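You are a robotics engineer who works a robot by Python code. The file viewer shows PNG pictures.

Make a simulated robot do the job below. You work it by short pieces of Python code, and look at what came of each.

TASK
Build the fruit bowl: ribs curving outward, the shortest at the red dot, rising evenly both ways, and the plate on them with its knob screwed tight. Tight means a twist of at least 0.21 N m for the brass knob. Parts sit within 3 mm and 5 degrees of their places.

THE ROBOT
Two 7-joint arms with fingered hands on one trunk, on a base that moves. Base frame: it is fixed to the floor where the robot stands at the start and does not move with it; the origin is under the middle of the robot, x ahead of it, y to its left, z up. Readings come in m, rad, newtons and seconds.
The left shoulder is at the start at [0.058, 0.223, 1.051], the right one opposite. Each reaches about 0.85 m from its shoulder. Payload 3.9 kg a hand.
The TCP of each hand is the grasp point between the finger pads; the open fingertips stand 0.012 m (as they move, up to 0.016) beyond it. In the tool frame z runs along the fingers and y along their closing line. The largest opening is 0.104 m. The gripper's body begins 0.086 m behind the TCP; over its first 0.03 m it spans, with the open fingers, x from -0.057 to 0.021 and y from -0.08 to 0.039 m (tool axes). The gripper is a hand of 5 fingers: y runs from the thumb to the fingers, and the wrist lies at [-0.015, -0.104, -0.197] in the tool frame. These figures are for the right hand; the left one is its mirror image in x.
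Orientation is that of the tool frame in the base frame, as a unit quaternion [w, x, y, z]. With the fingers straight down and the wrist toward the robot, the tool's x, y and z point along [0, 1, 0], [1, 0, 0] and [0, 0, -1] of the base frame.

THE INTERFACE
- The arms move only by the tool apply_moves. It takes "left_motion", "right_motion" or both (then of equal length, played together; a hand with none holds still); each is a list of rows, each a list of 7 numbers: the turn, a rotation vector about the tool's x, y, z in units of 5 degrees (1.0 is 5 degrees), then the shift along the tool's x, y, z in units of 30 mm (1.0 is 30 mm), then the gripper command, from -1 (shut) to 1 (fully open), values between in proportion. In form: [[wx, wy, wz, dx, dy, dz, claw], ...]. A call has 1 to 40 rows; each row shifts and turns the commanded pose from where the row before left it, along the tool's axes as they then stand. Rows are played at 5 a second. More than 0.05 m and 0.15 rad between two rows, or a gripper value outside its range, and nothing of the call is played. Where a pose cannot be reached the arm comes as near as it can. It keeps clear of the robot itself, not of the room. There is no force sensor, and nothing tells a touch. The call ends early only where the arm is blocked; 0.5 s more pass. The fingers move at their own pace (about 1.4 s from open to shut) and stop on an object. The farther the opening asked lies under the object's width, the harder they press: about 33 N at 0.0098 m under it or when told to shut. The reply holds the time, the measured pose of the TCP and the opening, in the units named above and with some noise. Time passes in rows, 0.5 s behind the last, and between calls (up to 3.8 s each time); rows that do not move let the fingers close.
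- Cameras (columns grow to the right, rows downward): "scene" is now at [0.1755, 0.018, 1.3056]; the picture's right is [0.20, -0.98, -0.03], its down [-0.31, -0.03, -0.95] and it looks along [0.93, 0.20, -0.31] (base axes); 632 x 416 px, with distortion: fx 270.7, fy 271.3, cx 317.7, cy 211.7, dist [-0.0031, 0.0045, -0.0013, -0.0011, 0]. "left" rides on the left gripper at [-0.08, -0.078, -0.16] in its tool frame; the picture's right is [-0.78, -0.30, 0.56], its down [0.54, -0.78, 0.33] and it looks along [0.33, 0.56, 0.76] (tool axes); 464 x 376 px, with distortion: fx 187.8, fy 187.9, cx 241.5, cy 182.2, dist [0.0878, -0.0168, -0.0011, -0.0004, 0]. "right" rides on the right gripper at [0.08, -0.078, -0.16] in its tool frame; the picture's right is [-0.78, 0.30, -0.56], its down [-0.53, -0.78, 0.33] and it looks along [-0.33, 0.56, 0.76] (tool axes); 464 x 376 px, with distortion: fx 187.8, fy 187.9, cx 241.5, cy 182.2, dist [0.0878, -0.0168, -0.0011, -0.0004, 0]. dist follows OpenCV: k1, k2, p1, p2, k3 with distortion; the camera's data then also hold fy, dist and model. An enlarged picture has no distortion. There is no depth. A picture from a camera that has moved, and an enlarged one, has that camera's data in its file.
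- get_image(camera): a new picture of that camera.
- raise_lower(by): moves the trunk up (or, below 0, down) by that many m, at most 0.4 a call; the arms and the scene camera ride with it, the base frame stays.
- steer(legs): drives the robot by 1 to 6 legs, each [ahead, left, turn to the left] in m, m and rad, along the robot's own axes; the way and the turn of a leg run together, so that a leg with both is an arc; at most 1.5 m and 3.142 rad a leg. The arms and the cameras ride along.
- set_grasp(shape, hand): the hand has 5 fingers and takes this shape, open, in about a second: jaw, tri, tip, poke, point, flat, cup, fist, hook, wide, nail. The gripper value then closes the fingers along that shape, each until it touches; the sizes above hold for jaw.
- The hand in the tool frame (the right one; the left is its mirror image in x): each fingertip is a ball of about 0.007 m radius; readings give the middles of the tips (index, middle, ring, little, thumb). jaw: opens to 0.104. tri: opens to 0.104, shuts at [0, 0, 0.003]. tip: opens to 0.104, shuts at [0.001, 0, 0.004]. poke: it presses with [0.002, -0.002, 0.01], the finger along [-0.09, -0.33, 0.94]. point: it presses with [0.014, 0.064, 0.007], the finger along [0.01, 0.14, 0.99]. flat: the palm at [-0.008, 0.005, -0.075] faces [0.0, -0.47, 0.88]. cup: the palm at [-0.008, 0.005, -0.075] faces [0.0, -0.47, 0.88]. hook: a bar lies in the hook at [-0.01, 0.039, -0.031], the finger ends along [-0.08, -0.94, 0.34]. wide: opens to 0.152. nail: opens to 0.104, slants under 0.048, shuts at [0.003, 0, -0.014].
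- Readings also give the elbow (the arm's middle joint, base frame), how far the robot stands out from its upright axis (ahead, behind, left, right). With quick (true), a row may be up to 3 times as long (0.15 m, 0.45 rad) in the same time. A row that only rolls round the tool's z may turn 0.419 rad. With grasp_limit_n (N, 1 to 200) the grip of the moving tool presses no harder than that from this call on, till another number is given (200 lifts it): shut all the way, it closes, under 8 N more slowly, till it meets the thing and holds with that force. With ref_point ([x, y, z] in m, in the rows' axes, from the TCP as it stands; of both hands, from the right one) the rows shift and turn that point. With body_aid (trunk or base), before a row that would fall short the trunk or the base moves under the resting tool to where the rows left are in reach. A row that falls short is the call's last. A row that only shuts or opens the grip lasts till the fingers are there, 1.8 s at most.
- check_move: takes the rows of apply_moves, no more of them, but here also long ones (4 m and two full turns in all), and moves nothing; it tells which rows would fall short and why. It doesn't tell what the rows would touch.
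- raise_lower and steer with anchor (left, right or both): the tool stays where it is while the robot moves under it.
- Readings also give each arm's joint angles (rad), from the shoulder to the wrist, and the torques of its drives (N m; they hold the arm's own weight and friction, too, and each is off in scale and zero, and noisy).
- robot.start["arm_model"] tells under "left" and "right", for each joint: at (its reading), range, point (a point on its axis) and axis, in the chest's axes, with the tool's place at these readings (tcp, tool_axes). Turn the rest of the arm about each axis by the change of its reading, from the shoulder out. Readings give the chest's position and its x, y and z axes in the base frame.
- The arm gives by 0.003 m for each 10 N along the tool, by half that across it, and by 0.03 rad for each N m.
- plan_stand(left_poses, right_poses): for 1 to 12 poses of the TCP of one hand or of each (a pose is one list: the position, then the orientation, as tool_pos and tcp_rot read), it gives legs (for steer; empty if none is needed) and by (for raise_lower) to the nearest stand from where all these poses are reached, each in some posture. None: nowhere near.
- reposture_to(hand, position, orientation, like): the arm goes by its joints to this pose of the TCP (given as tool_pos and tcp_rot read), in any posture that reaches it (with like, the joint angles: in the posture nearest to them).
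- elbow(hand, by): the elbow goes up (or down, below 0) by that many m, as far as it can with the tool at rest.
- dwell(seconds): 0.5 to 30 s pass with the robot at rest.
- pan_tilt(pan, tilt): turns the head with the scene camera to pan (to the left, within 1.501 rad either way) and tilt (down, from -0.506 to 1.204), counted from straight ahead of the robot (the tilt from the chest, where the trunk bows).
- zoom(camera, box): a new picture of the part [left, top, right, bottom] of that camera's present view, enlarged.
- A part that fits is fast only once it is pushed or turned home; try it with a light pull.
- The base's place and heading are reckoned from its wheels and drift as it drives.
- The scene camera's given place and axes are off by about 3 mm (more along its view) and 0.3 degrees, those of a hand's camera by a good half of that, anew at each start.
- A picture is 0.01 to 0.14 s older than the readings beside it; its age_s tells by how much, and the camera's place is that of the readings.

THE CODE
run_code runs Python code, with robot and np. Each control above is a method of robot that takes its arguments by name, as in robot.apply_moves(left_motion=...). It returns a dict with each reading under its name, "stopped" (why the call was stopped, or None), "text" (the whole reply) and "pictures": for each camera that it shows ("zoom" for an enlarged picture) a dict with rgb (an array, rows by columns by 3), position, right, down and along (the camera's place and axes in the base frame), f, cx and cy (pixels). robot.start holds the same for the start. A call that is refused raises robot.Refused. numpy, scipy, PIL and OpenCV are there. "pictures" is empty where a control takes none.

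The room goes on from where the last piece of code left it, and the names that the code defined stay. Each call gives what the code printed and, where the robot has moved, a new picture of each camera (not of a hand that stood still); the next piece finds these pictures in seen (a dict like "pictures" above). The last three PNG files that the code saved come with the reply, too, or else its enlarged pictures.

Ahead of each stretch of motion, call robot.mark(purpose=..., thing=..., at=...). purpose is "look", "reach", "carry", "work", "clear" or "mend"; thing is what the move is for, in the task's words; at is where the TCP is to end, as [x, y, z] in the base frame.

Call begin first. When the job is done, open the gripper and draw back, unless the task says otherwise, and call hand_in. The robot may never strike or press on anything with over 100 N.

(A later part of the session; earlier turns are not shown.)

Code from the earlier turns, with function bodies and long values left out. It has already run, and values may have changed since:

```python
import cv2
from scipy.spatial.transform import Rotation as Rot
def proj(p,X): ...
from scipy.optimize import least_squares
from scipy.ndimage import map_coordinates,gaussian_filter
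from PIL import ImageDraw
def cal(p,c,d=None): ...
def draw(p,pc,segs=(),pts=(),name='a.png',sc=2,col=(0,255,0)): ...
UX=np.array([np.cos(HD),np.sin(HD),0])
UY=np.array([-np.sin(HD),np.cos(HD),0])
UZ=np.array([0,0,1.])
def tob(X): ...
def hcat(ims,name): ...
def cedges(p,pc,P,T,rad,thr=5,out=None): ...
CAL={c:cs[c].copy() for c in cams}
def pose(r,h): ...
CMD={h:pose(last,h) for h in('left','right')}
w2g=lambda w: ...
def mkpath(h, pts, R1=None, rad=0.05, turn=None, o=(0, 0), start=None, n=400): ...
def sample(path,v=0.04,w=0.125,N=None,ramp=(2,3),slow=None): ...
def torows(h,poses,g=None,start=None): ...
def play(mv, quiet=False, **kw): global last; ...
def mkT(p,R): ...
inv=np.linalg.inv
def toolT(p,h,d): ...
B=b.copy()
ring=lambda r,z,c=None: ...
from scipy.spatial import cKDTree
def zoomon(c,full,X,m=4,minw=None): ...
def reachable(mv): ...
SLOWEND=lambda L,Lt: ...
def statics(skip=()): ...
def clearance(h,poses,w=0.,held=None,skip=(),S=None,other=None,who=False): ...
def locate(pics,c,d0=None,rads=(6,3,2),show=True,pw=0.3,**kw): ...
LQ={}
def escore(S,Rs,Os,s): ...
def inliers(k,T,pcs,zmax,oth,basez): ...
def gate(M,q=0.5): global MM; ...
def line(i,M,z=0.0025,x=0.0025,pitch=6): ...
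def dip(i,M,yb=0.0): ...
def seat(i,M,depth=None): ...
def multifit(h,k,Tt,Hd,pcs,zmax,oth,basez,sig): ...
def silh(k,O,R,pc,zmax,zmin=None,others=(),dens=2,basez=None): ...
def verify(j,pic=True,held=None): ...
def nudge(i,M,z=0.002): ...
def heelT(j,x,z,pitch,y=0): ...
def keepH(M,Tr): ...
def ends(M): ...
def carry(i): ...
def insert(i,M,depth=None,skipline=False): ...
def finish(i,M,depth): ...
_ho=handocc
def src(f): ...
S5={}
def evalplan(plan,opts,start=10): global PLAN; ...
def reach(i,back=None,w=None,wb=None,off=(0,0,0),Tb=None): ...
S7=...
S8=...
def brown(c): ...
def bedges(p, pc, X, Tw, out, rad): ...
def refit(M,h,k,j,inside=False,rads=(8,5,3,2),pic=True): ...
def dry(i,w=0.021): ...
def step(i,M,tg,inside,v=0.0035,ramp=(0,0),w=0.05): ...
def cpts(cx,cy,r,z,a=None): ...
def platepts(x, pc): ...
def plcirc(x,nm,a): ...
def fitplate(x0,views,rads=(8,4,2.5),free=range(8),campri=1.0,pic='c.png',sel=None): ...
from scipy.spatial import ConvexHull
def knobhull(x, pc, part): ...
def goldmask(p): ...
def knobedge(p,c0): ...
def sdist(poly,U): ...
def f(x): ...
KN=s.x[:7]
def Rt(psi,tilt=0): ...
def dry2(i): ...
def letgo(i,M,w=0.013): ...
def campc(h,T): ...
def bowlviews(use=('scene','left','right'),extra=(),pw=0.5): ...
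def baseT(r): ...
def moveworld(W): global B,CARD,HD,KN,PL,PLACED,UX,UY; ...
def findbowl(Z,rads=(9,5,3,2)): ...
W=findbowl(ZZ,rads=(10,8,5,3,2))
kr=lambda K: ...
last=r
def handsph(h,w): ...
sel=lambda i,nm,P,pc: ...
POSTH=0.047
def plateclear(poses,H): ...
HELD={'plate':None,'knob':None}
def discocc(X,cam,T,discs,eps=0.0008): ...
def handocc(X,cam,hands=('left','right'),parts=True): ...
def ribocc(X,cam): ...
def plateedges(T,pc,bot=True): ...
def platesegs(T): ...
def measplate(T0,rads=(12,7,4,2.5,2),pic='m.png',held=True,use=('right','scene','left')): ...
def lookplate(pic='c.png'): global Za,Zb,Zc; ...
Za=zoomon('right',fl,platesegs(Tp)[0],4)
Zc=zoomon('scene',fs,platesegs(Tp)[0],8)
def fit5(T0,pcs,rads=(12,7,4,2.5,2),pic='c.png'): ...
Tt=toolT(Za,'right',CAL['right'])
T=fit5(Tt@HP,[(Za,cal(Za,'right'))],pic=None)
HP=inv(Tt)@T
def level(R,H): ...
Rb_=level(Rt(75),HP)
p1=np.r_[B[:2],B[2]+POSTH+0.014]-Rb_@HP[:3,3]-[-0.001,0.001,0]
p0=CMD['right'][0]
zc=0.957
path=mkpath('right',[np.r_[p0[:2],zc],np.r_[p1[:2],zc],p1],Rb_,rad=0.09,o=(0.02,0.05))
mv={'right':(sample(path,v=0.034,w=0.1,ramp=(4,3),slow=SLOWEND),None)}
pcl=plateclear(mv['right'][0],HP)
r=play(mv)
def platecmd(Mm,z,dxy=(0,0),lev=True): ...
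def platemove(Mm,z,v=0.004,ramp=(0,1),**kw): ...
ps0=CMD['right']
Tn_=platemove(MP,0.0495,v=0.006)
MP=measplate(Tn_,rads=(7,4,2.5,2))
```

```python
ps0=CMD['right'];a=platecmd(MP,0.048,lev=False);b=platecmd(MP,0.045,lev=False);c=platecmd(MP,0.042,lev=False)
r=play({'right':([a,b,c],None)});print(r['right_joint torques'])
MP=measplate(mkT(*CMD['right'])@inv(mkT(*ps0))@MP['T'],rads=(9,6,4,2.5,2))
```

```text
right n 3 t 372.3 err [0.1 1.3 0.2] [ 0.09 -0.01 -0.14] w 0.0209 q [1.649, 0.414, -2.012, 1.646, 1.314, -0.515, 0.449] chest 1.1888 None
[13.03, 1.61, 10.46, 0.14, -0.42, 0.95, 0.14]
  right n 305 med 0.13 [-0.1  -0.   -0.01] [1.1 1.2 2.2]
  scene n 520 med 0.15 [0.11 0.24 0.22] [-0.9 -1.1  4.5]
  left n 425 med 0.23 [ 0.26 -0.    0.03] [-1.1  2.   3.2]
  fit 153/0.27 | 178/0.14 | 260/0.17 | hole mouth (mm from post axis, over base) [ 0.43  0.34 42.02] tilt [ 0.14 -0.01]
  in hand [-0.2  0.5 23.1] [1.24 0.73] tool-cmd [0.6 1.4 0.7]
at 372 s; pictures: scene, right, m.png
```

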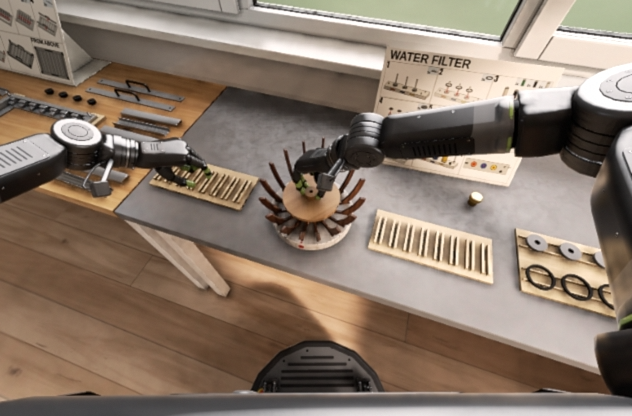

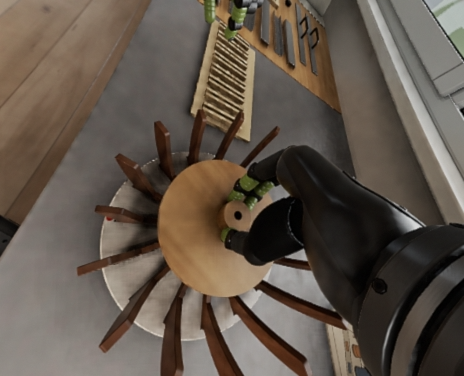

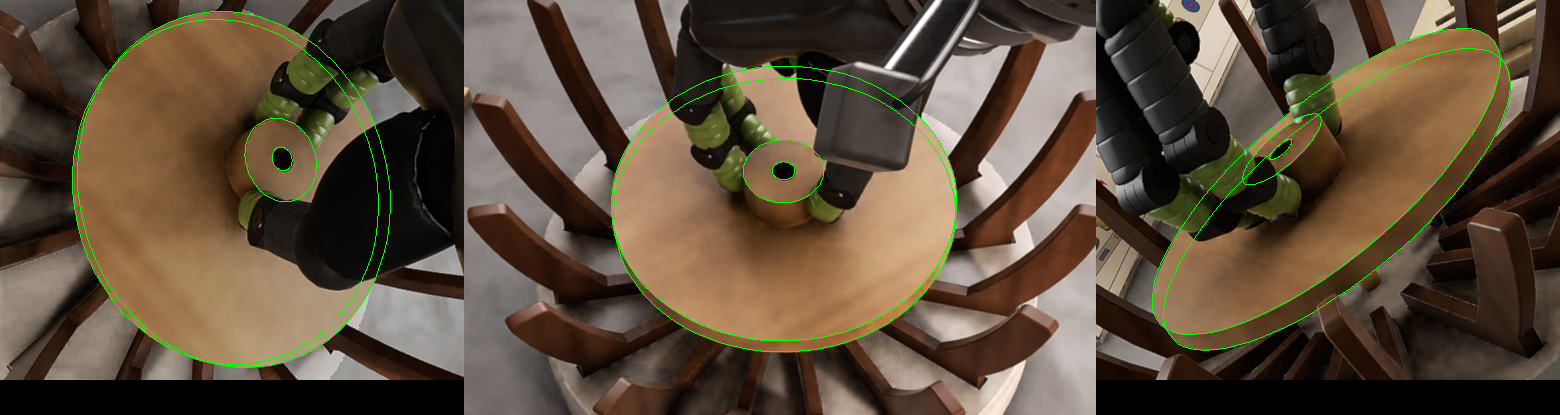

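```python
ps0=CMD['right'];Tn_=platemove(MP,0.0073,v=0.0075,ramp=(1,2),dxy=(0.0002,0.0002),lev=False);MP=measplate(Tn_,rads=(9,6,4,2.5,2))
```

```text
right n 7 t 374.1 err [-1.5 -0.3  2.1] [ 0.05 -0.12 -0.14] w 0.0209 q [1.581, 0.394, -2.039, 1.604, 1.237, -0.466, 0.48] chest 1.1895 None
  tips [[0.0094, 0.0185, 0.004], [-0.0094, 0.017, 0.0038], [0.0002, -0.0194, 0.0025]] [13.67, 2.26, 10.04, 0.4, -0.26, 0.8, 0.05]
  right n 294 med 0.15 [-0.06  0.19  0.03] [0.5 0.7 2.1]
  scene n 503 med 0.16 [0.1  0.25 0.22] [-0.9 -1.2  4.8]
  left n 447 med 0.24 [ 0.22 -0.02  0.13] [-1.1  1.7  3.6]
  fit 168/0.23 | 177/0.18 | 192/0.27 | hole mouth (mm from post axis, over base) [-0.23 -0.59  7.49] tilt [-0.  -0.1]
  in hand [-0.3  0.5 23.2] [1.29 0.67] tool-cmd [-0.2  0.9  0.9]
at 374 s; pictures: scene, right, m.png
```

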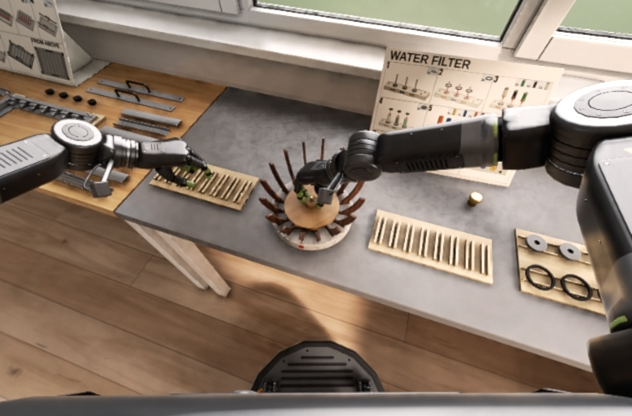

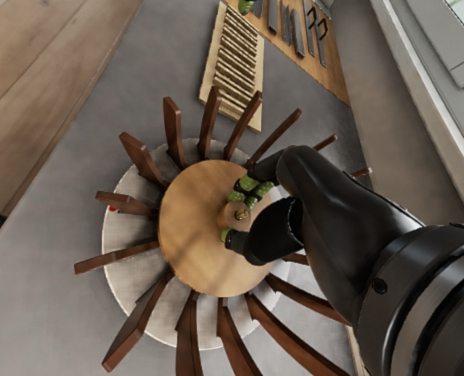

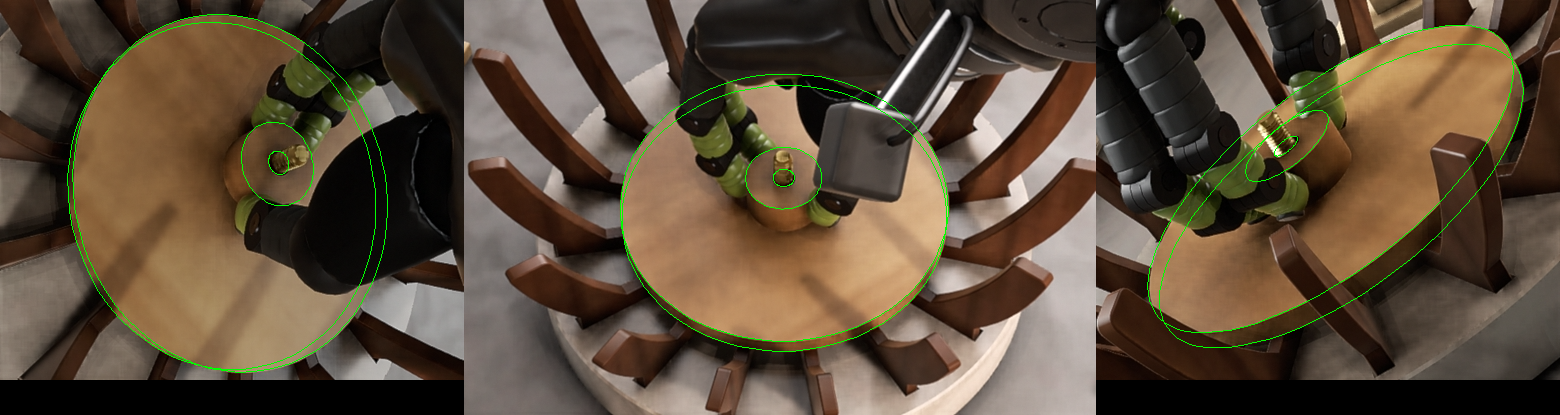

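```python
HELD['plate']=mkT(np.r_[B[:2],B[2]+0.008],np.eye(3));p0,R0=CMD['right']
RK=Rt(78);KN[2]=0.7795;pk=np.r_[KN[:2],KN[2]+0.0275];ph=pk+[0,0,0.028];zc=0.935
path=mkpath('right',[np.r_[p0[:2],zc],np.r_[ph[:2],zc],ph],RK,rad=0.08,o=(0.03,0.03),start=(p0+[0,0,0.001],R0))
ps=sample(path,v=0.042,w=0.12,ramp=(3,3),slow=SLOWEND);cl=clearance('right',ps,0.046)[0];print(cl);assert cl[3:].min()>12
reachable({'right':([(p0+[0,0,0.001],R0)]+ps,w2g(0.046))})
robot.mark(purpose="clear",thing="plate",at=[float(v) for v in p0+[0,0,0.001]]);play({'right':([(p0,R0),(p0+[0,0,0.001],R0)],w2g(0.046))});print(last['right_fingertips'])
assert last['right_width']>0.036
robot.mark(purpose="reach",thing="knob",at=[float(v) for v in pk]);r=play({'right':(ps,None)})
fl=robot.get_image(camera='right')['pictures']['right'];Zk=zoomon('right',fl,np.vstack(kr(KN)),12);fs=robot.get_image(camera='scene')['pictures']['scene'];Zs=zoomon('scene',fs,np.vstack(kr(KN)),12)
hcat([draw(p,cal(p,c),kr(KN),name=None,sc=1) for p,c in((Zk,'right'),(Zs,'scene'))],'c.png')
MP=measplate(HELD['plate'],rads=(5,4,2.5,2),held=False,use=('scene','left'))
```

```text
[ 18  20  34  48  37  28  24  41  75 111 149 148 134 112  91  79  73  70
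  68]
right n 2 t 376.1 err [-1.   0.5  2.2] [ 0.09 -0.01 -0.14] w 0.0462 q [1.585, 0.396, -2.039, 1.606, 1.239, -0.468, 0.48] chest 1.1895 None
[[0.0094, 0.0296, 0.0041], [-0.0101, 0.0304, 0.0036], [-0.0249, -0.0068, -0.0562], [-0.0369, -0.008, -0.0615], [-0.0002, -0.0309, 0.0032]]
right n 19 t 380.9 err [-1.9  1.5 -0.4] [ 0.17  0.19 -0.28] w 0.0462 q [1.389, 1.052, -1.775, 1.045, 2.374, -0.949, -1.388] chest 1.1876 None
  scene n 645 med 0.17 [0.06 0.29 0.24] [-1.4 -1.8  4.1]
  left n 542 med 0.30 [ 0.23 -0.17  0.02] [-0.   1.9  2.9]
  fit 236/0.12 | 238/0.17 | hole mouth (mm from post axis, over base) [-0.52 -0.42  7.66] tilt [-0.03 -0.02]
at 381 s; pictures: scene, right, c.png, m.png
```

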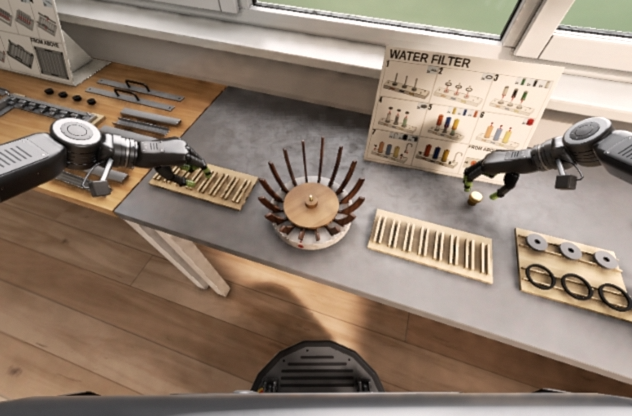

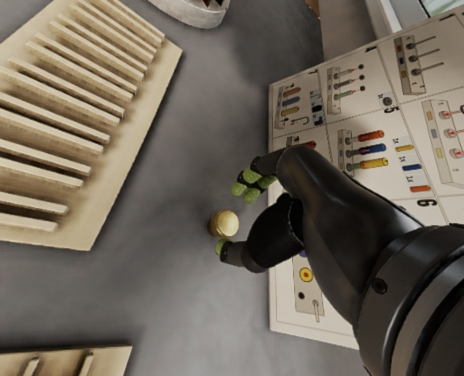

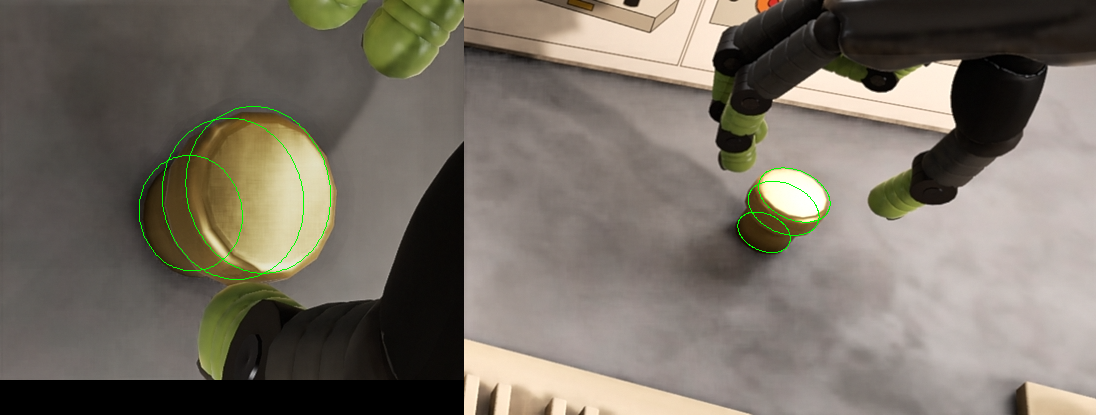

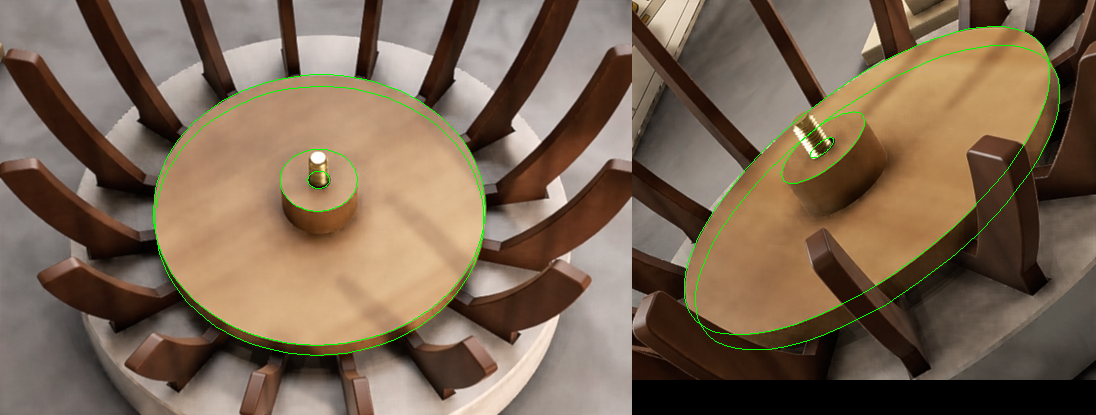

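```python
KS_=np.array([0.030,0.0157,0.011,0.012])   # height, head radius, head height, stem radius
def knobrings(s,n=96):
    a=np.linspace(0,2*np.pi,n,endpoint=False);b=0.0018;H_,Rh,hh,Rs=s
    return (np.vstack([cpts(0,0,r_,z_,a)[0] for r_,z_ in((Rh-b,H_),(Rh-.3*b,H_-.3*b),(Rh,H_-b),(Rh,H_-hh))]),np.vstack([cpts(0,0,Rs,z_,a)[0] for z_ in(0,H_-hh)]))
def knobsil(T,s,pc,step=3):
    out=[];rings=knobrings(s);uvs=[proj(pc,T[:3,3]+P@T[:3,:3].T) for P in rings];hv=[ConvexHull(u).vertices for u in uvs]
    for a in(0,1):
        v=hv[a];u=uvs[a][v];L=np.linalg.norm(np.roll(u,-1,0)-u,axis=1);c=np.r_[0,np.cumsum(L)];ss=np.arange(0,c[-1],step);i=np.searchsorted(c,ss,'right')-1;f=(ss-c[i])/L[i]
        i0,i1=v[i],np.roll(v,-1)[i];uu=uvs[a][i0]*(1-f[:,None])+uvs[a][i1]*f[:,None];ok=sdist(uvs[1-a][hv[1-a]],uu)>2
        out.append((a,i0[ok],i1[ok],f[ok]))
    return out
def silpts(sl,s):
    rings=knobrings(s);P=np.vstack([rings[a][i0]*(1-f[:,None])+rings[a][i1]*f[:,None] for a,i0,i1,f in sl]);Tn=np.vstack([rings[a][i1]-rings[a][i0] for a,i0,i1,f in sl]);return P,Tn/np.linalg.norm(Tn,axis=1)[:,None]
def knobsegs(T,s=None):
    H_,Rh,hh,Rs=KS_ if s is None else s;return [T[:3,3]+cpts(0,0,r_,z_,np.linspace(0,2*np.pi,50))[0]@T[:3,:3].T for r_,z_ in((Rh-0.0018,H_),(Rh,H_-hh),(Rs,0))]
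def fitknob(T0,pcs,rads=(12,7,4,2.5),shape=False,tilt=0.05,pic='k.png',pos=0.01):
    x=np.r_[np.zeros(5),KS_];c0=mkT([0,0,0.02],np.eye(3));Tof=lambda x:T0@c0@mkT(x[2:5],Rot.from_rotvec([x[0],x[1],0]).as_matrix())@inv(c0);n_=9 if shape else 5
    for rad in rads:
        T=Tof(x);E=[]
        for p,pc in pcs:
            sl=knobsil(T,x[5:],pc);P,Tn=silpts(sl,x[5:]);X=T[:3,3]+P@T[:3,:3].T;sc=pc['f']/np.linalg.norm(T[:3,3]-pc['position'])/1000
            uv,n,ok=cedges(p,pc,X,Tn@T[:3,:3].T,max(2,rad*min(1,sc/4)),out=(P-[0,0,0.018])@T[:3,:3].T);ok&=~ribocc(X,pc['position'])
            if 'sm' not in p: p['sm']=gaussian_filter(p['rgb'].astype(np.float32),(0.7,0.7,0))
            col=lambda d:cv2.remap(p['sm'],(uv[:,0]+d*n[:,0]).astype(np.float32)[None],(uv[:,1]+d*n[:,1]).astype(np.float32)[None],cv2.INTER_LINEAR)[0]
            ci,co=col(-3),col(3);gold=lambda c:(c[:,0]>1.03*c[:,1])&(c[:,1]>1.35*c[:,2])&(c[:,0]<1.62*c[:,1])&(c[:,0]>18)|(c[:,0]>200)&(c[:,0]>=c[:,1]-3)
            green=lambda c:(c[:,1]>1.0*c[:,0])&(c[:,1]>1.3*c[:,2])
            ok&=gold(ci)&~green(co)&~green(col(6))&~_ho(X,pc['position']);E.append((p,pc,sl,ok,uv[ok],n[ok]))
        def f(y,parts=False):
            z=x.copy();z[:n_]=y;T=Tof(z);o=[((proj(pc,T[:3,3]+silpts(sl,z[5:])[0][ok]@T[:3,:3].T)-uv)*n).sum(1) if ok.any() else np.zeros(0) for p,pc,sl,ok,uv,n in E]
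            return ' | '.join('%d/%.2f'%(len(a),np.median(np.abs(a)) if len(a) else 0) for a in o) if parts else np.r_[np.concatenate(o),z[:2]/tilt,z[2:5]/pos,(z[5:]-KS_)/0.002]
        x[:n_]=least_squares(f,x[:n_],loss='cauchy',f_scale=max(0.6,0.2*rad),x_scale=1e-3).x
    T=Tof(x);print('  knob fit',f(x[:n_],True),(x[5:]*1000).round(1) if shape else '')
    if pic:
        ims=[]
        for p,pc,sl,ok,uv,n in E:
            im=draw(p,pc,knobsegs(T,x[5:]),name=None,sc=1);d=ImageDraw.Draw(im)
            for u in uv:d.ellipse([u[0]-1,u[1]-1,u[0]+1,u[1]+1],fill=(0,255,255))
            ims.append(im)
        hcat(ims,pic)
    return (T,x[5:]) if shape else T
TK,s_=fitknob(mkT(KN[:3],np.eye(3)),[(Zk,cal(Zk,'right')),(Zs,cal(Zs,'scene'))],shape=True,tilt=0.0005)
Tt=toolT(Zk,'right',CAL['right']);print(tob(TK[:3,3]),'bottom in tool',((inv(Tt)@TK)[:3,3]*1000).round(1),((Tt[:3,3]-CMD['right'][0])*1000).round(1))
TK1=fitknob(TK,[(Zk,cal(Zk,'right'))],tilt=0.0005,pic=None);print(tob(TK1[:3,3]),((inv(Tt)@TK1)[:3,3]*1000).round(1))
```

```text
knob fit 159/0.35 | 72/0.51 [29.7 15.2 14.1 12. ]
[ 0.1782 -0.4074  0.7773] bottom in tool [-4.9  0.2 57. ] [-2.1  1.2 -0.7]
  knob fit 165/0.56 
[ 0.1797 -0.4066  0.7736] [-6.2  1.3 60.7]
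at 381 s; pictures: k.png
```

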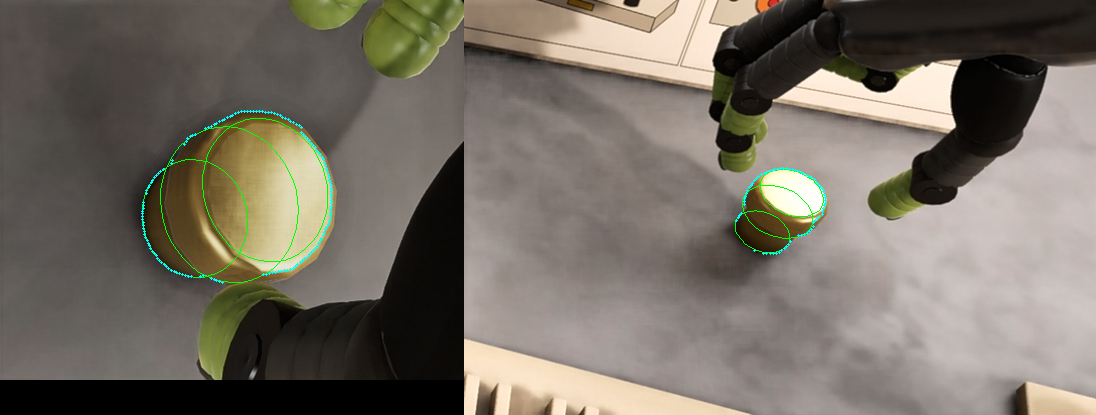

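```python
def goldness(p):
    if 'gn' not in p:
        c=gaussian_filter(p['rgb'].astype(np.float32),(0.8,0.8,0));R_,G_,B_=c[...,0],c[...,1],c[...,2];p['gn']=(((G_-B_)-0.8*(R_-G_))/(R_+G_+B_+30)).astype(np.float32);p['grn']=((G_>0.99*R_)&(G_>1.25*B_+3)&(R_<215)).astype(np.float32)
    return p['gn']
def gedges(p,pc,X,Tw,out,rad):
    uv=proj(pc,X);t=proj(pc,X+1e-3*Tw)-uv;t/=np.linalg.norm(t,axis=1)[:,None]+1e-9;n=np.c_[-t[:,1],t[:,0]];n*=np.sign((n*(proj(pc,X+1e-3*out)-uv)).sum(1)+1e-12)[:,None]
    s=np.arange(-rad-3,rad+3.01,0.25);Q=(uv[:,None]+s[None,:,None]*n[:,None]).astype(np.float32);g=cv2.remap(goldness(p),Q[...,0],Q[...,1],cv2.INTER_LINEAR);gr=cv2.remap(p['grn'],Q[...,0],Q[...,1],cv2.INTER_LINEAR)
    d=-np.gradient(gaussian_filter(g,(0,2)),axis=1);m=10;good=np.zeros(g.shape,bool);good[:,m:-m]=(g[:,:-2*m]>0.05)&(g[:,2*m:]<0.05)&(g[:,:-2*m]-g[:,2*m:]>0.035)&(gr[:,:-2*m]<0.2)&(gr[:,m:-m]<0.2)
    peak=np.zeros(g.shape,bool);peak[:,1:-1]=(d[:,1:-1]>=d[:,:-2])&(d[:,1:-1]>d[:,2:]);sc=np.where(good&peak,d*np.exp(-.5*(s/(rad+.5))**2),-1);a=sc.argmax(1)
    return uv+s[a][:,None]*n,n,sc.max(1)>0
def fitknob(T0,pcs,rads=(12,7,4,2.5),shape=False,tilt=0.05,pic='k.png',pos=0.01):
    x=np.r_[np.zeros(5),KS_];c0=mkT([0,0,0.02],np.eye(3));Tof=lambda x:T0@c0@mkT(x[2:5],Rot.from_rotvec([x[0],x[1],0]).as_matrix())@inv(c0);n_=9 if shape else 5
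    for rad in rads:
        T=Tof(x);E=[]
        for p,pc in pcs:
            sl=knobsil(T,x[5:],pc);P,Tn=silpts(sl,x[5:]);X=T[:3,3]+P@T[:3,:3].T;sc=pc['f']/np.linalg.norm(T[:3,3]-pc['position'])/1000
            uv,n,ok=gedges(p,pc,X,Tn@T[:3,:3].T,(P-[0,0,0.018])@T[:3,:3].T,max(2,rad*min(1,sc/4)));ok&=~ribocc(X,pc['position'])&~_ho(X,pc['position']);E.append((p,pc,sl,ok,uv[ok],n[ok]))
        def f(y,parts=False):
            z=x.copy();z[:n_]=y;T=Tof(z);o=[((proj(pc,T[:3,3]+silpts(sl,z[5:])[0][ok]@T[:3,:3].T)-uv)*n).sum(1) if ok.any() else np.zeros(0) for p,pc,sl,ok,uv,n in E]
            return ' | '.join('%d/%.2f'%(len(a),np.median(np.abs(a)) if len(a) else 0) for a in o) if parts else np.r_[np.concatenate(o),z[:2]/tilt,z[2:5]/pos,(z[5:]-KS_)/0.002]
        x[:n_]=least_squares(f,x[:n_],loss='soft_l1' if rad>5 else 'cauchy',f_scale=max(0.7,0.2*rad),x_scale=1e-3).x
    T=Tof(x);print('  knob fit',f(x[:n_],True),(x[5:]*1000).round(1) if shape else '')
    if pic:
        ims=[]
        for p,pc,sl,ok,uv,n in E:
            im=draw(p,pc,knobsegs(T,x[5:]),name=None,sc=1);d=ImageDraw.Draw(im)
            for u in uv:d.ellipse([u[0]-1,u[1]-1,u[0]+1,u[1]+1],fill=(0,255,255))
            ims.append(im)
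        hcat(ims,pic)
    return (T,x[5:]) if shape else T
TK,s_=fitknob(mkT(KN[:3],np.eye(3)),[(Zk,cal(Zk,'right')),(Zs,cal(Zs,'scene'))],shape=True,tilt=0.0002)
print(tob(TK[:3,3]),'bottom in tool',((inv(Tt)@TK)[:3,3]*1000).round(1),np.degrees(TK[:2,2]).round(2))
for s in(S7,S5,S8):
    pc=cal(s['K'],'right');T0=mkT(inv(W)[:3,:3]@KN[:3]+inv(W)[:3,3],np.eye(3));_h=_ho;_ho=lambda X,c,hands=None:np.zeros(len(X),bool);_r=ribocc;ribocc=_ho
    try: T,s2=fitknob(T0,[(s['K'],pc)],shape=True,tilt=0.0002,pos=0.002,pic=None,rads=(20,12,7,4,2.5))
    finally: _ho=_h;ribocc=_r
```

```text
knob fit 153/0.28 | 61/0.44 [30.9 15.5 11.6 11.6]
[ 0.178  -0.4075  0.7771] bottom in tool [-4.7  0.1 57.2] [0. 0.]
  knob fit 98/0.25 [28.6 15.4 11.3 11.5]
  knob fit 172/0.56 [28.6 15.6 11.  12.3]
  knob fit 212/0.56 [28.7 15.6 10.9 12.2]
at 381 s; pictures: k.png
```

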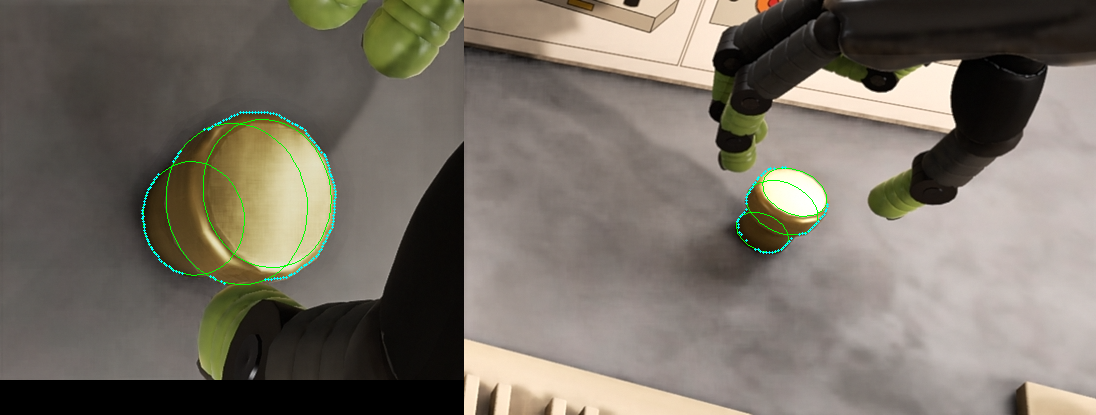

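```python
KS_=np.array([0.0295,0.0156,0.011,0.0118])
TK=fitknob(TK,[(Zk,cal(Zk,'right')),(Zs,cal(Zs,'scene'))],tilt=0.0002,pic=None);print(tob(TK[:3,3]),((inv(Tt)@TK)[:3,3]*1000).round(1))
tg=TK[:3,3]-RK@[-0.0003,-0.0005,0.0268];pc_=CMD['right'][0]+tg-Tt[:3,3];print(tob(tg))
ps=sample(mkpath('right',[pc_+[0,0,0.016],pc_],rad=0.012,n=30),v=0.012,ramp=(1,1));mv={'right':(ps+[ps[-1]],[w2g(0.046)]*len(ps)+[-1])};reachable(mv)
r=play(mv,grasp_limit_n=20);print(r['right_fingertips'],r['right_joint torques'])
fl=robot.get_image(camera='right')['pictures']['right'];Zk=zoomon('right',fl,np.vstack(knobsegs(TK)),12);fs=robot.get_image(camera='scene')['pictures']['scene'];Zs=zoomon('scene',fs,np.vstack(knobsegs(TK)),12)
TK2=fitknob(TK,[(Zk,cal(Zk,'right')),(Zs,cal(Zs,'scene'))],tilt=0.002);Tt=toolT(Zk,'right',CAL['right']);HK=inv(Tt)@TK2;print((HK[:3,3]*1000).round(1),np.degrees(HK[:2,2]).round(1))
ft=np.array(r['right_fingertips'])[[0,1,4]];print('tip distances from the axis',(np.hypot(*(ft[:,:2]-HK[:2,3]).T)*1000).round(1))
```

```text
knob fit 153/0.51 | 65/0.94 
[ 0.1778 -0.4076  0.7785] [-4.5 -0.1 55.8]
[ 0.1776 -0.4071  0.8053]
right n 5 t 383.8 err [-2.3  1.9 -0.8] [ 0.2   0.3  -0.42] w 0.0228 q [1.309, 1.002, -1.738, 0.951, 2.407, -0.944, -1.459] chest 1.1876 None
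[[0.0089, 0.0163, 0.0037], [-0.0087, 0.0173, 0.0041], [-0.0252, -0.0077, -0.0606], [-0.0361, -0.007, -0.0655], [-0.0001, -0.0206, 0.0032]] [10.83, 6.03, 7.55, 0.01, 0.66, 0.36, 0.09]
  knob fit 108/0.27 | 26/0.26 
[-0.3 -0.5 27.5] [-0.6  0.7]
tip distances from the axis [19.2 19.7 20.1]
at 384 s; pictures: scene, right, k.png
```

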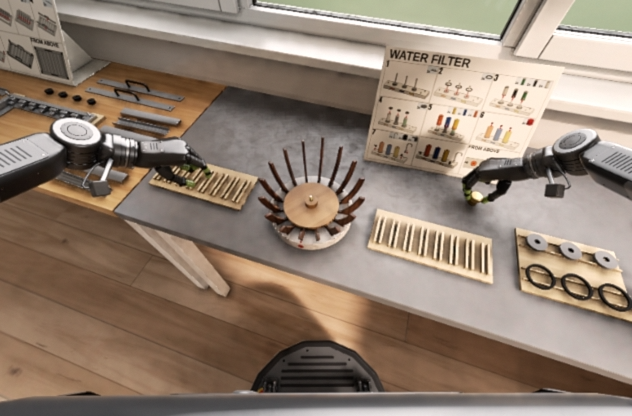

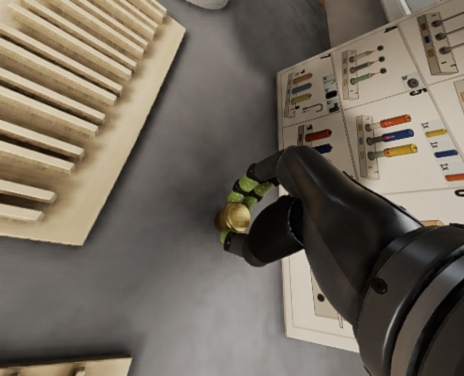

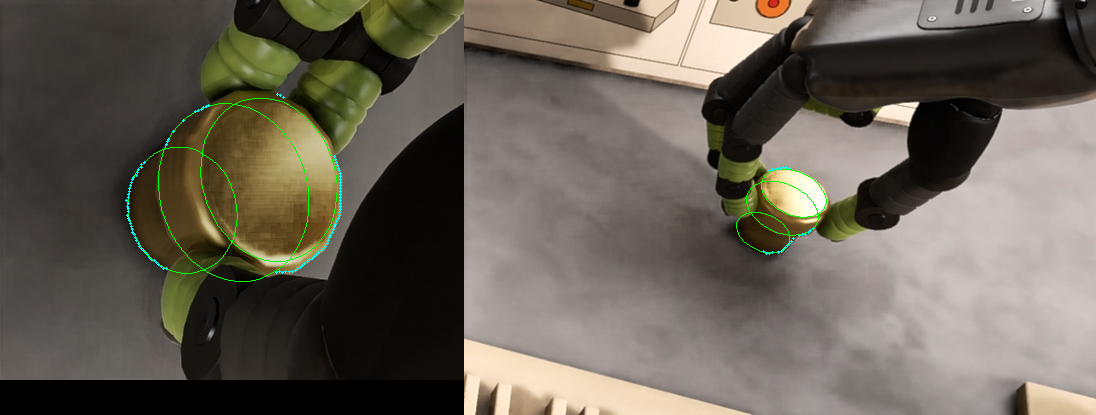

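```python
HK=mkT(HK[:3,3],Rot.from_matrix(Tt[:3,:3].T).as_matrix())
PSI0=145;Rk_=Rt(PSI0);p1=np.r_[B[:2],B[2]+POSTH+0.011]-Rk_@HK[:3,3]-[-0.001,0.001,0];p0=CMD['right'][0];zc=0.965
path=mkpath('right',[np.r_[p0[:2],zc],np.r_[p1[:2],zc],p1],Rk_,rad=0.08,o=(0.03,0.03),turn=np.radians(PSI0-78))
ps=sample(path,v=0.036,w=0.11,ramp=(4,3),slow=SLOWEND);tr=cKDTree(statics());print((np.array([tr.query(p+R@HK[:3,3])[0] for p,R in ps])*1000-15).round(),clearance('right',ps,0.03)[0])
def longrows(h,poses,g=None):
    return torows(h,poses,g)
st=[(np.r_[B[:2],B[2]+0.032+0.0275],Rt(a)) for a in np.arange(PSI0-15,-96,-15)];print(clearance('right',st,0.046)[0],np.arange(PSI0-15,-96,-15))
t=robot.check_move(right_motion=torows('right',ps[1::2]+[ps[-1]]+st))['text'];print(len(ps[1::2])+1,t)
```

```text
[ 60.  62.  70.  85. 106. 128. 146. 159. 169. 147. 113.  79.  49.  29.
  28.  47.  68.  38.  16.   5.  -1.  -4.] [ 56  63  75  92 113 137 157 171 167 136 106  78  58  54  54  59  66  67
  48  38  33  31]
[20 20 20 20 20 20 20 20 20 20 20 20 20 20 20 20] [130 115 100  85  70  55  40  25  10  -5 -20 -35 -50 -65 -80 -95]
12 every row is in reach
right fingertips at the last pose, as now bent (base frame): [[1.204, -0.066, 0.864], [1.187, -0.059, 0.864], [1.181, -0.031, 0.928], [1.171, -0.027, 0.934], [1.209, -0.027, 0.865]]
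at 384 s; pictures: scene
```

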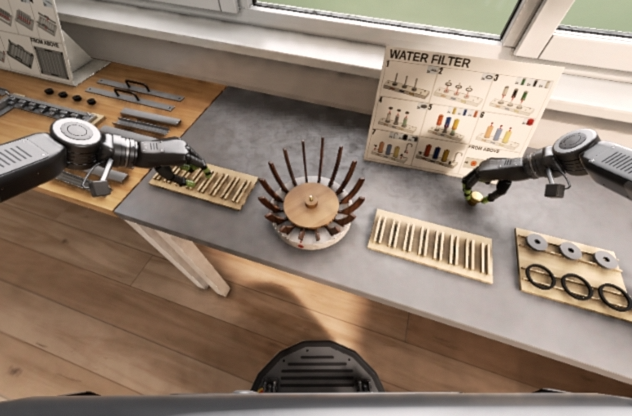

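```python
robot.mark(purpose="carry",thing="knob",at=[float(v) for v in p1-[0,0,0.014]])
r=play({'right':(ps,None)});print(r['right_fingertips']);assert r['right_width']>0.015
def measknob(T0,held=True,rads=(14,8,5,3),tilt=0.05,pos=0.01,use=('right','scene','left'),pic='k.png'):
    HELD['knob']=T0;G=[];whole=np.vstack([ring(.125,B[2]+0.05)[::10],ring(.11,B[2])[::10]]);X=np.vstack(knobsegs(T0)+[ring(.016,B[2]+0.028)[::10]])
    for c in use:
        fl=robot.get_image(camera=c)['pictures'][c];ok=(whole-fl['position'])@fl['along']>0.05
        ps_=[zoomon(c,fl,whole[ok],2),zoomon(c,fl,X,5,minw=60 if c=='scene' else 50)];G.append([c,ps_,locate(ps_[:1],c,pw=0.6,show=False,rads=(5,3,2))])
    print('  cams',{c:(LQ[c][0],round(LQ[c][1],2)) for c in use});pcs=[(g[1][1],cal(g[1][1],g[0],g[2])) for g in G]
    T=fitknob(T0,pcs,rads=rads,tilt=tilt,pos=pos,pic=pic);HELD['knob']=T;d=T[:3,3]-B[:3];nb=T[:3,2]@np.c_[UX,UY,UZ]
    print('  knob bottom (mm from post axis, over base)',(np.array([d@UX,d@UY,d[2]])*1000).round(2),'tilt',np.degrees(nb[:2]).round(2));Mm=dict(T=T,G=G,pcs=pcs)
    if use[0]=='right': Mm['Tt']=toolT(G[0][1][0],'right',G[0][2]);Mm['Hd']=inv(Mm['Tt'])@T;print('  in hand',(Mm['Hd'][:3,3]*1000).round(1),np.degrees(Mm['Hd'][:2,2]).round(2),'tool-cmd',((Mm['Tt'][:3,3]-CMD['right'][0])*1000).round(1))
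    return Mm
MK=measknob(mkT(*pose(last,'right'))@HK)
```

```text
right n 22 t 389.3 err [-2.2  2.9  0.9] [ 0.11  0.04 -0.17] w 0.0204 q [1.497, 0.197, -1.712, 1.026, 2.227, -1.29, -1.52] chest 1.1879 None
[[0.0087, 0.0168, 0.0054], [-0.0098, 0.0174, 0.0033], [-0.0254, -0.0039, -0.0653], [-0.0374, -0.0056, -0.0704], [-0.0001, -0.0206, 0.0032]]
Traceback (most recent call last):
  File "code165", line 13, in <module>
    MK=measknob(mkT(*pose(last,'right'))@HK)
  File "code165", line 4, in measknob
    HELD['knob']=T0;G=[];whole=np.vstack([ring(.125,B[2]+0.05)[::10],ring(.11,B[2])[::10]]);X=np.vstack(knobsegs(T0)+[ring(.016,B[2]+0.028)[::10]])
                                          ~~~~^^^^^^^^^^^^^^^^
  File "code37", line 28, in <lambda>
    t=np.linspace(0,2*np.pi,200);ring=lambda r,z,c=None:np.c_[(B if c is None else c)[0]+r*np.cos(t),(B if c is None else c)[1]+r*np.sin(t),z+0*t]
                                                                                           ~~~~~~^^^
TypeError: ufunc 'cos' not supported for the input types, and the inputs could not be safely coerced to any supported types according to the casting rule ''safe''
at 389 s; pictures: scene, right
```

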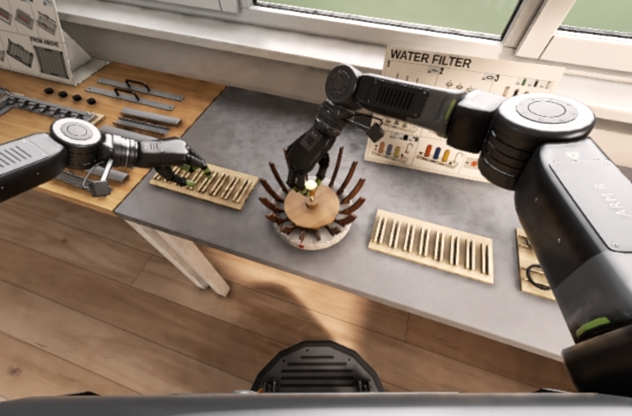

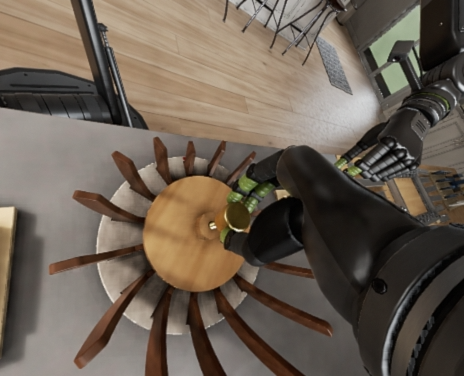

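```python
def ring(r,z,c=None):
    a=np.linspace(0,2*np.pi,200);c=B if c is None else c;return np.c_[c[0]+r*np.cos(a),c[1]+r*np.sin(a),z+0*a]
MK=measknob(mkT(*pose(last,'right'))@HK)
```

```text
cams {'right': (305, np.float64(0.17)), 'scene': (313, np.float64(0.13)), 'left': (361, np.float64(0.24))}
  knob fit 116/0.97 | 8/0.55 | 80/0.45 
  knob bottom (mm from post axis, over base) [ 0.58  2.23 58.35] tilt [-1.55  0.45]
  in hand [-0.5 -0.3 27.6] [0.37 1.62] tool-cmd [0.1 2.6 0.4]
at 389 s; pictures: k.png
```

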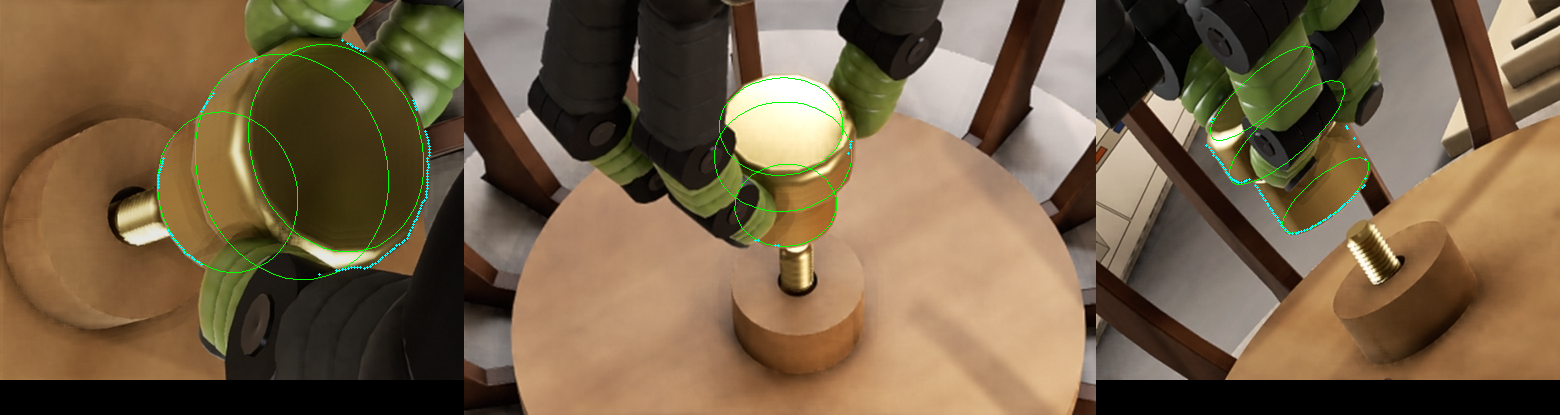

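```python
def knobcmd(Mm,z,lev=1.0,dxy=(0,0)):
    p,R=CMD['right'];T=Mm['T'];Rl=Rot.from_rotvec(lev*Rot.from_matrix(level(np.eye(3),T)).as_rotvec()).as_matrix();tg=np.r_[B[:2],B[2]+z]+dxy[0]*UX+dxy[1]*UY
    return tg+Rl@(p-T[:3,3]),Rl@R
def follow(Mm,c0): return mkT(*CMD['right'])@inv(mkT(*c0))@Mm['T']
c0=CMD['right'];p,R=knobcmd(MK,0.049,lev=0.8);r=play({'right':(sample(mkpath('right',[p],R,n=30),v=0.005,ramp=(0,1)),None)});print(r['right_joint torques'])
MK=measknob(follow(MK,c0),rads=(8,5,3),pic=None)
def showk(Mm,name='k.png'):
    ims=[]
    for p,pc in Mm['pcs']:
        im=draw(p,pc,knobsegs(Mm['T'])+[ring(.016,B[2]+0.0318),ring(.004,B[2]+0.0318)],name=None,sc=2);ims.append(im.crop((260,0,1000,830)).resize((620,695)) if im.width>1000 else im.resize((696,570)))
    hcat(ims,name)
showk(MK)
```

```text
right n 3 t 390.3 err [-0.2  1.7  0.5] [-0.13 -0.28 -0.17] w 0.0204 q [1.471, 0.199, -1.705, 1.004, 2.229, -1.295, -1.545] chest 1.1879 None
[15.3, 1.74, 9.29, 0.78, 1.13, 0.16, 0.1]
  cams {'right': (300, np.float64(0.18)), 'scene': (320, np.float64(0.13)), 'left': (356, np.float64(0.25))}
  knob fit 139/0.60 | 6/0.82 | 71/1.04 
  knob bottom (mm from post axis, over base) [ 0.98 -0.28 47.63] tilt [-0.55 -0.44]
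  in hand [-0.6 -0.3 27.5] [0.8  1.23] tool-cmd [ 0.7  2.1 -1. ]
at 390 s; pictures: scene, right
```

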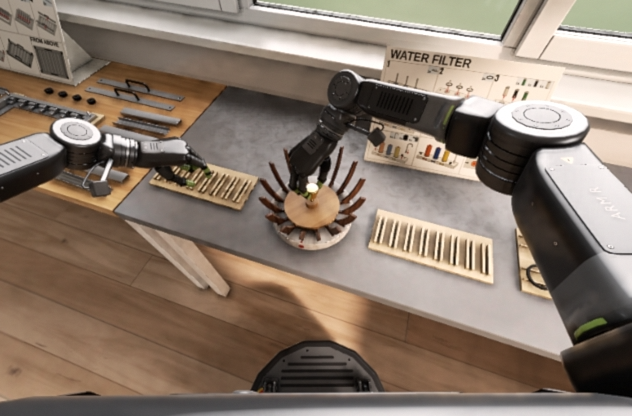

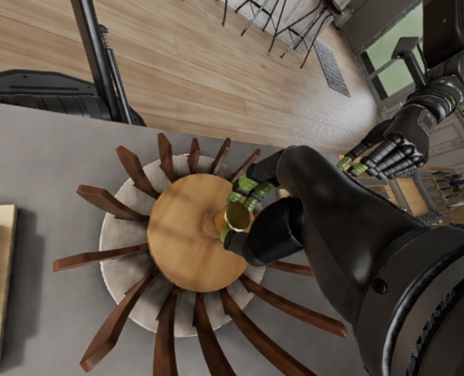

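```python
def showk(Mm,name='k.png'):
    ims=[]
    for p,pc in Mm['pcs']:
        im=draw(p,pc,knobsegs(Mm['T'])+[ring(.004,B[2]+0.0318)],name=None,sc=2);ims.append(im.crop((260,0,1000,830)).resize((555,622)) if im.width>1000 else im.resize((680,557)))
    hcat(ims,name)
showk(MK)
```

```text
at 390 s; pictures: k.png
```

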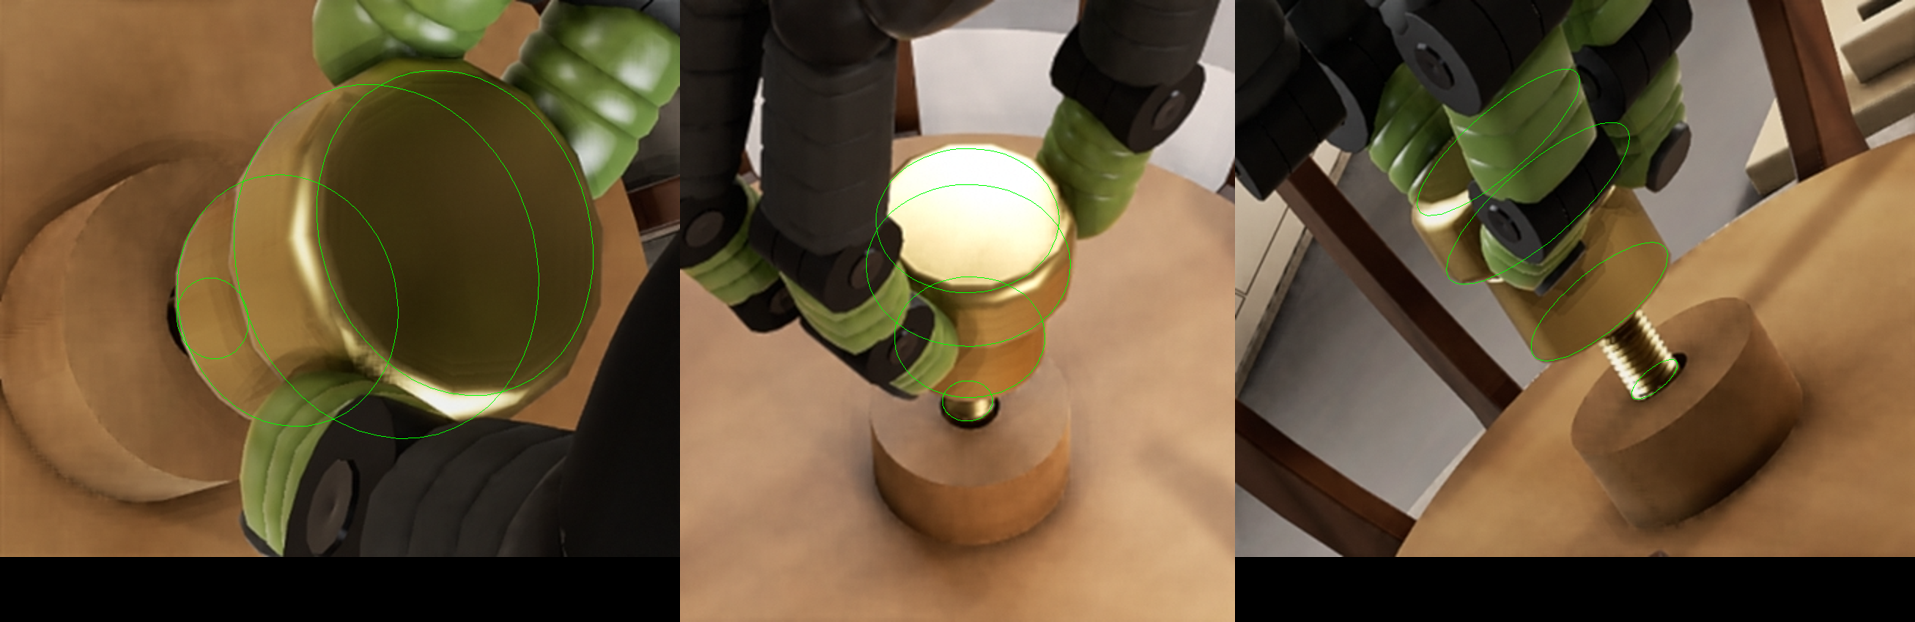

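```python
c0=CMD['right'];r=play({'right':([knobcmd(MK,z_,lev=0,dxy=(0.0002,0)) for z_ in(0.047,0.045,0.0428)],None)});print(r['right_joint torques'],r['right_fingertips'])
MK=measknob(follow(MK,c0),rads=(14,8,5,3),pic=None);showk(MK)
```

```text
right n 3 t 391.3 err [-1.9  0.8  1.5] [-0.07  0.23 -0.17] w 0.0203 q [1.471, 0.194, -1.726, 0.995, 2.25, -1.29, -1.555] chest 1.1881 None
[14.58, 1.5, 8.13, 0.61, 1.02, -0.05, 0.12] [[0.0099, 0.0159, 0.003], [-0.0098, 0.0174, 0.0033], [-0.0254, -0.0039, -0.0653], [-0.0374, -0.0056, -0.0704], [-0.0001, -0.0206, 0.0032]]
  cams {'right': (285, np.float64(0.17)), 'scene': (315, np.float64(0.12)), 'left': (355, np.float64(0.25))}
  knob fit 136/0.69 | 7/1.31 | 58/0.96 
  knob bottom (mm from post axis, over base) [-0.3  -0.5  44.28] tilt [-0.53 -2.12]
  in hand [-1.4 -0.5 27.1] [2.62 0.56] tool-cmd [-0.3  1.4  0.1]
at 391 s; pictures: scene, right, k.png
```

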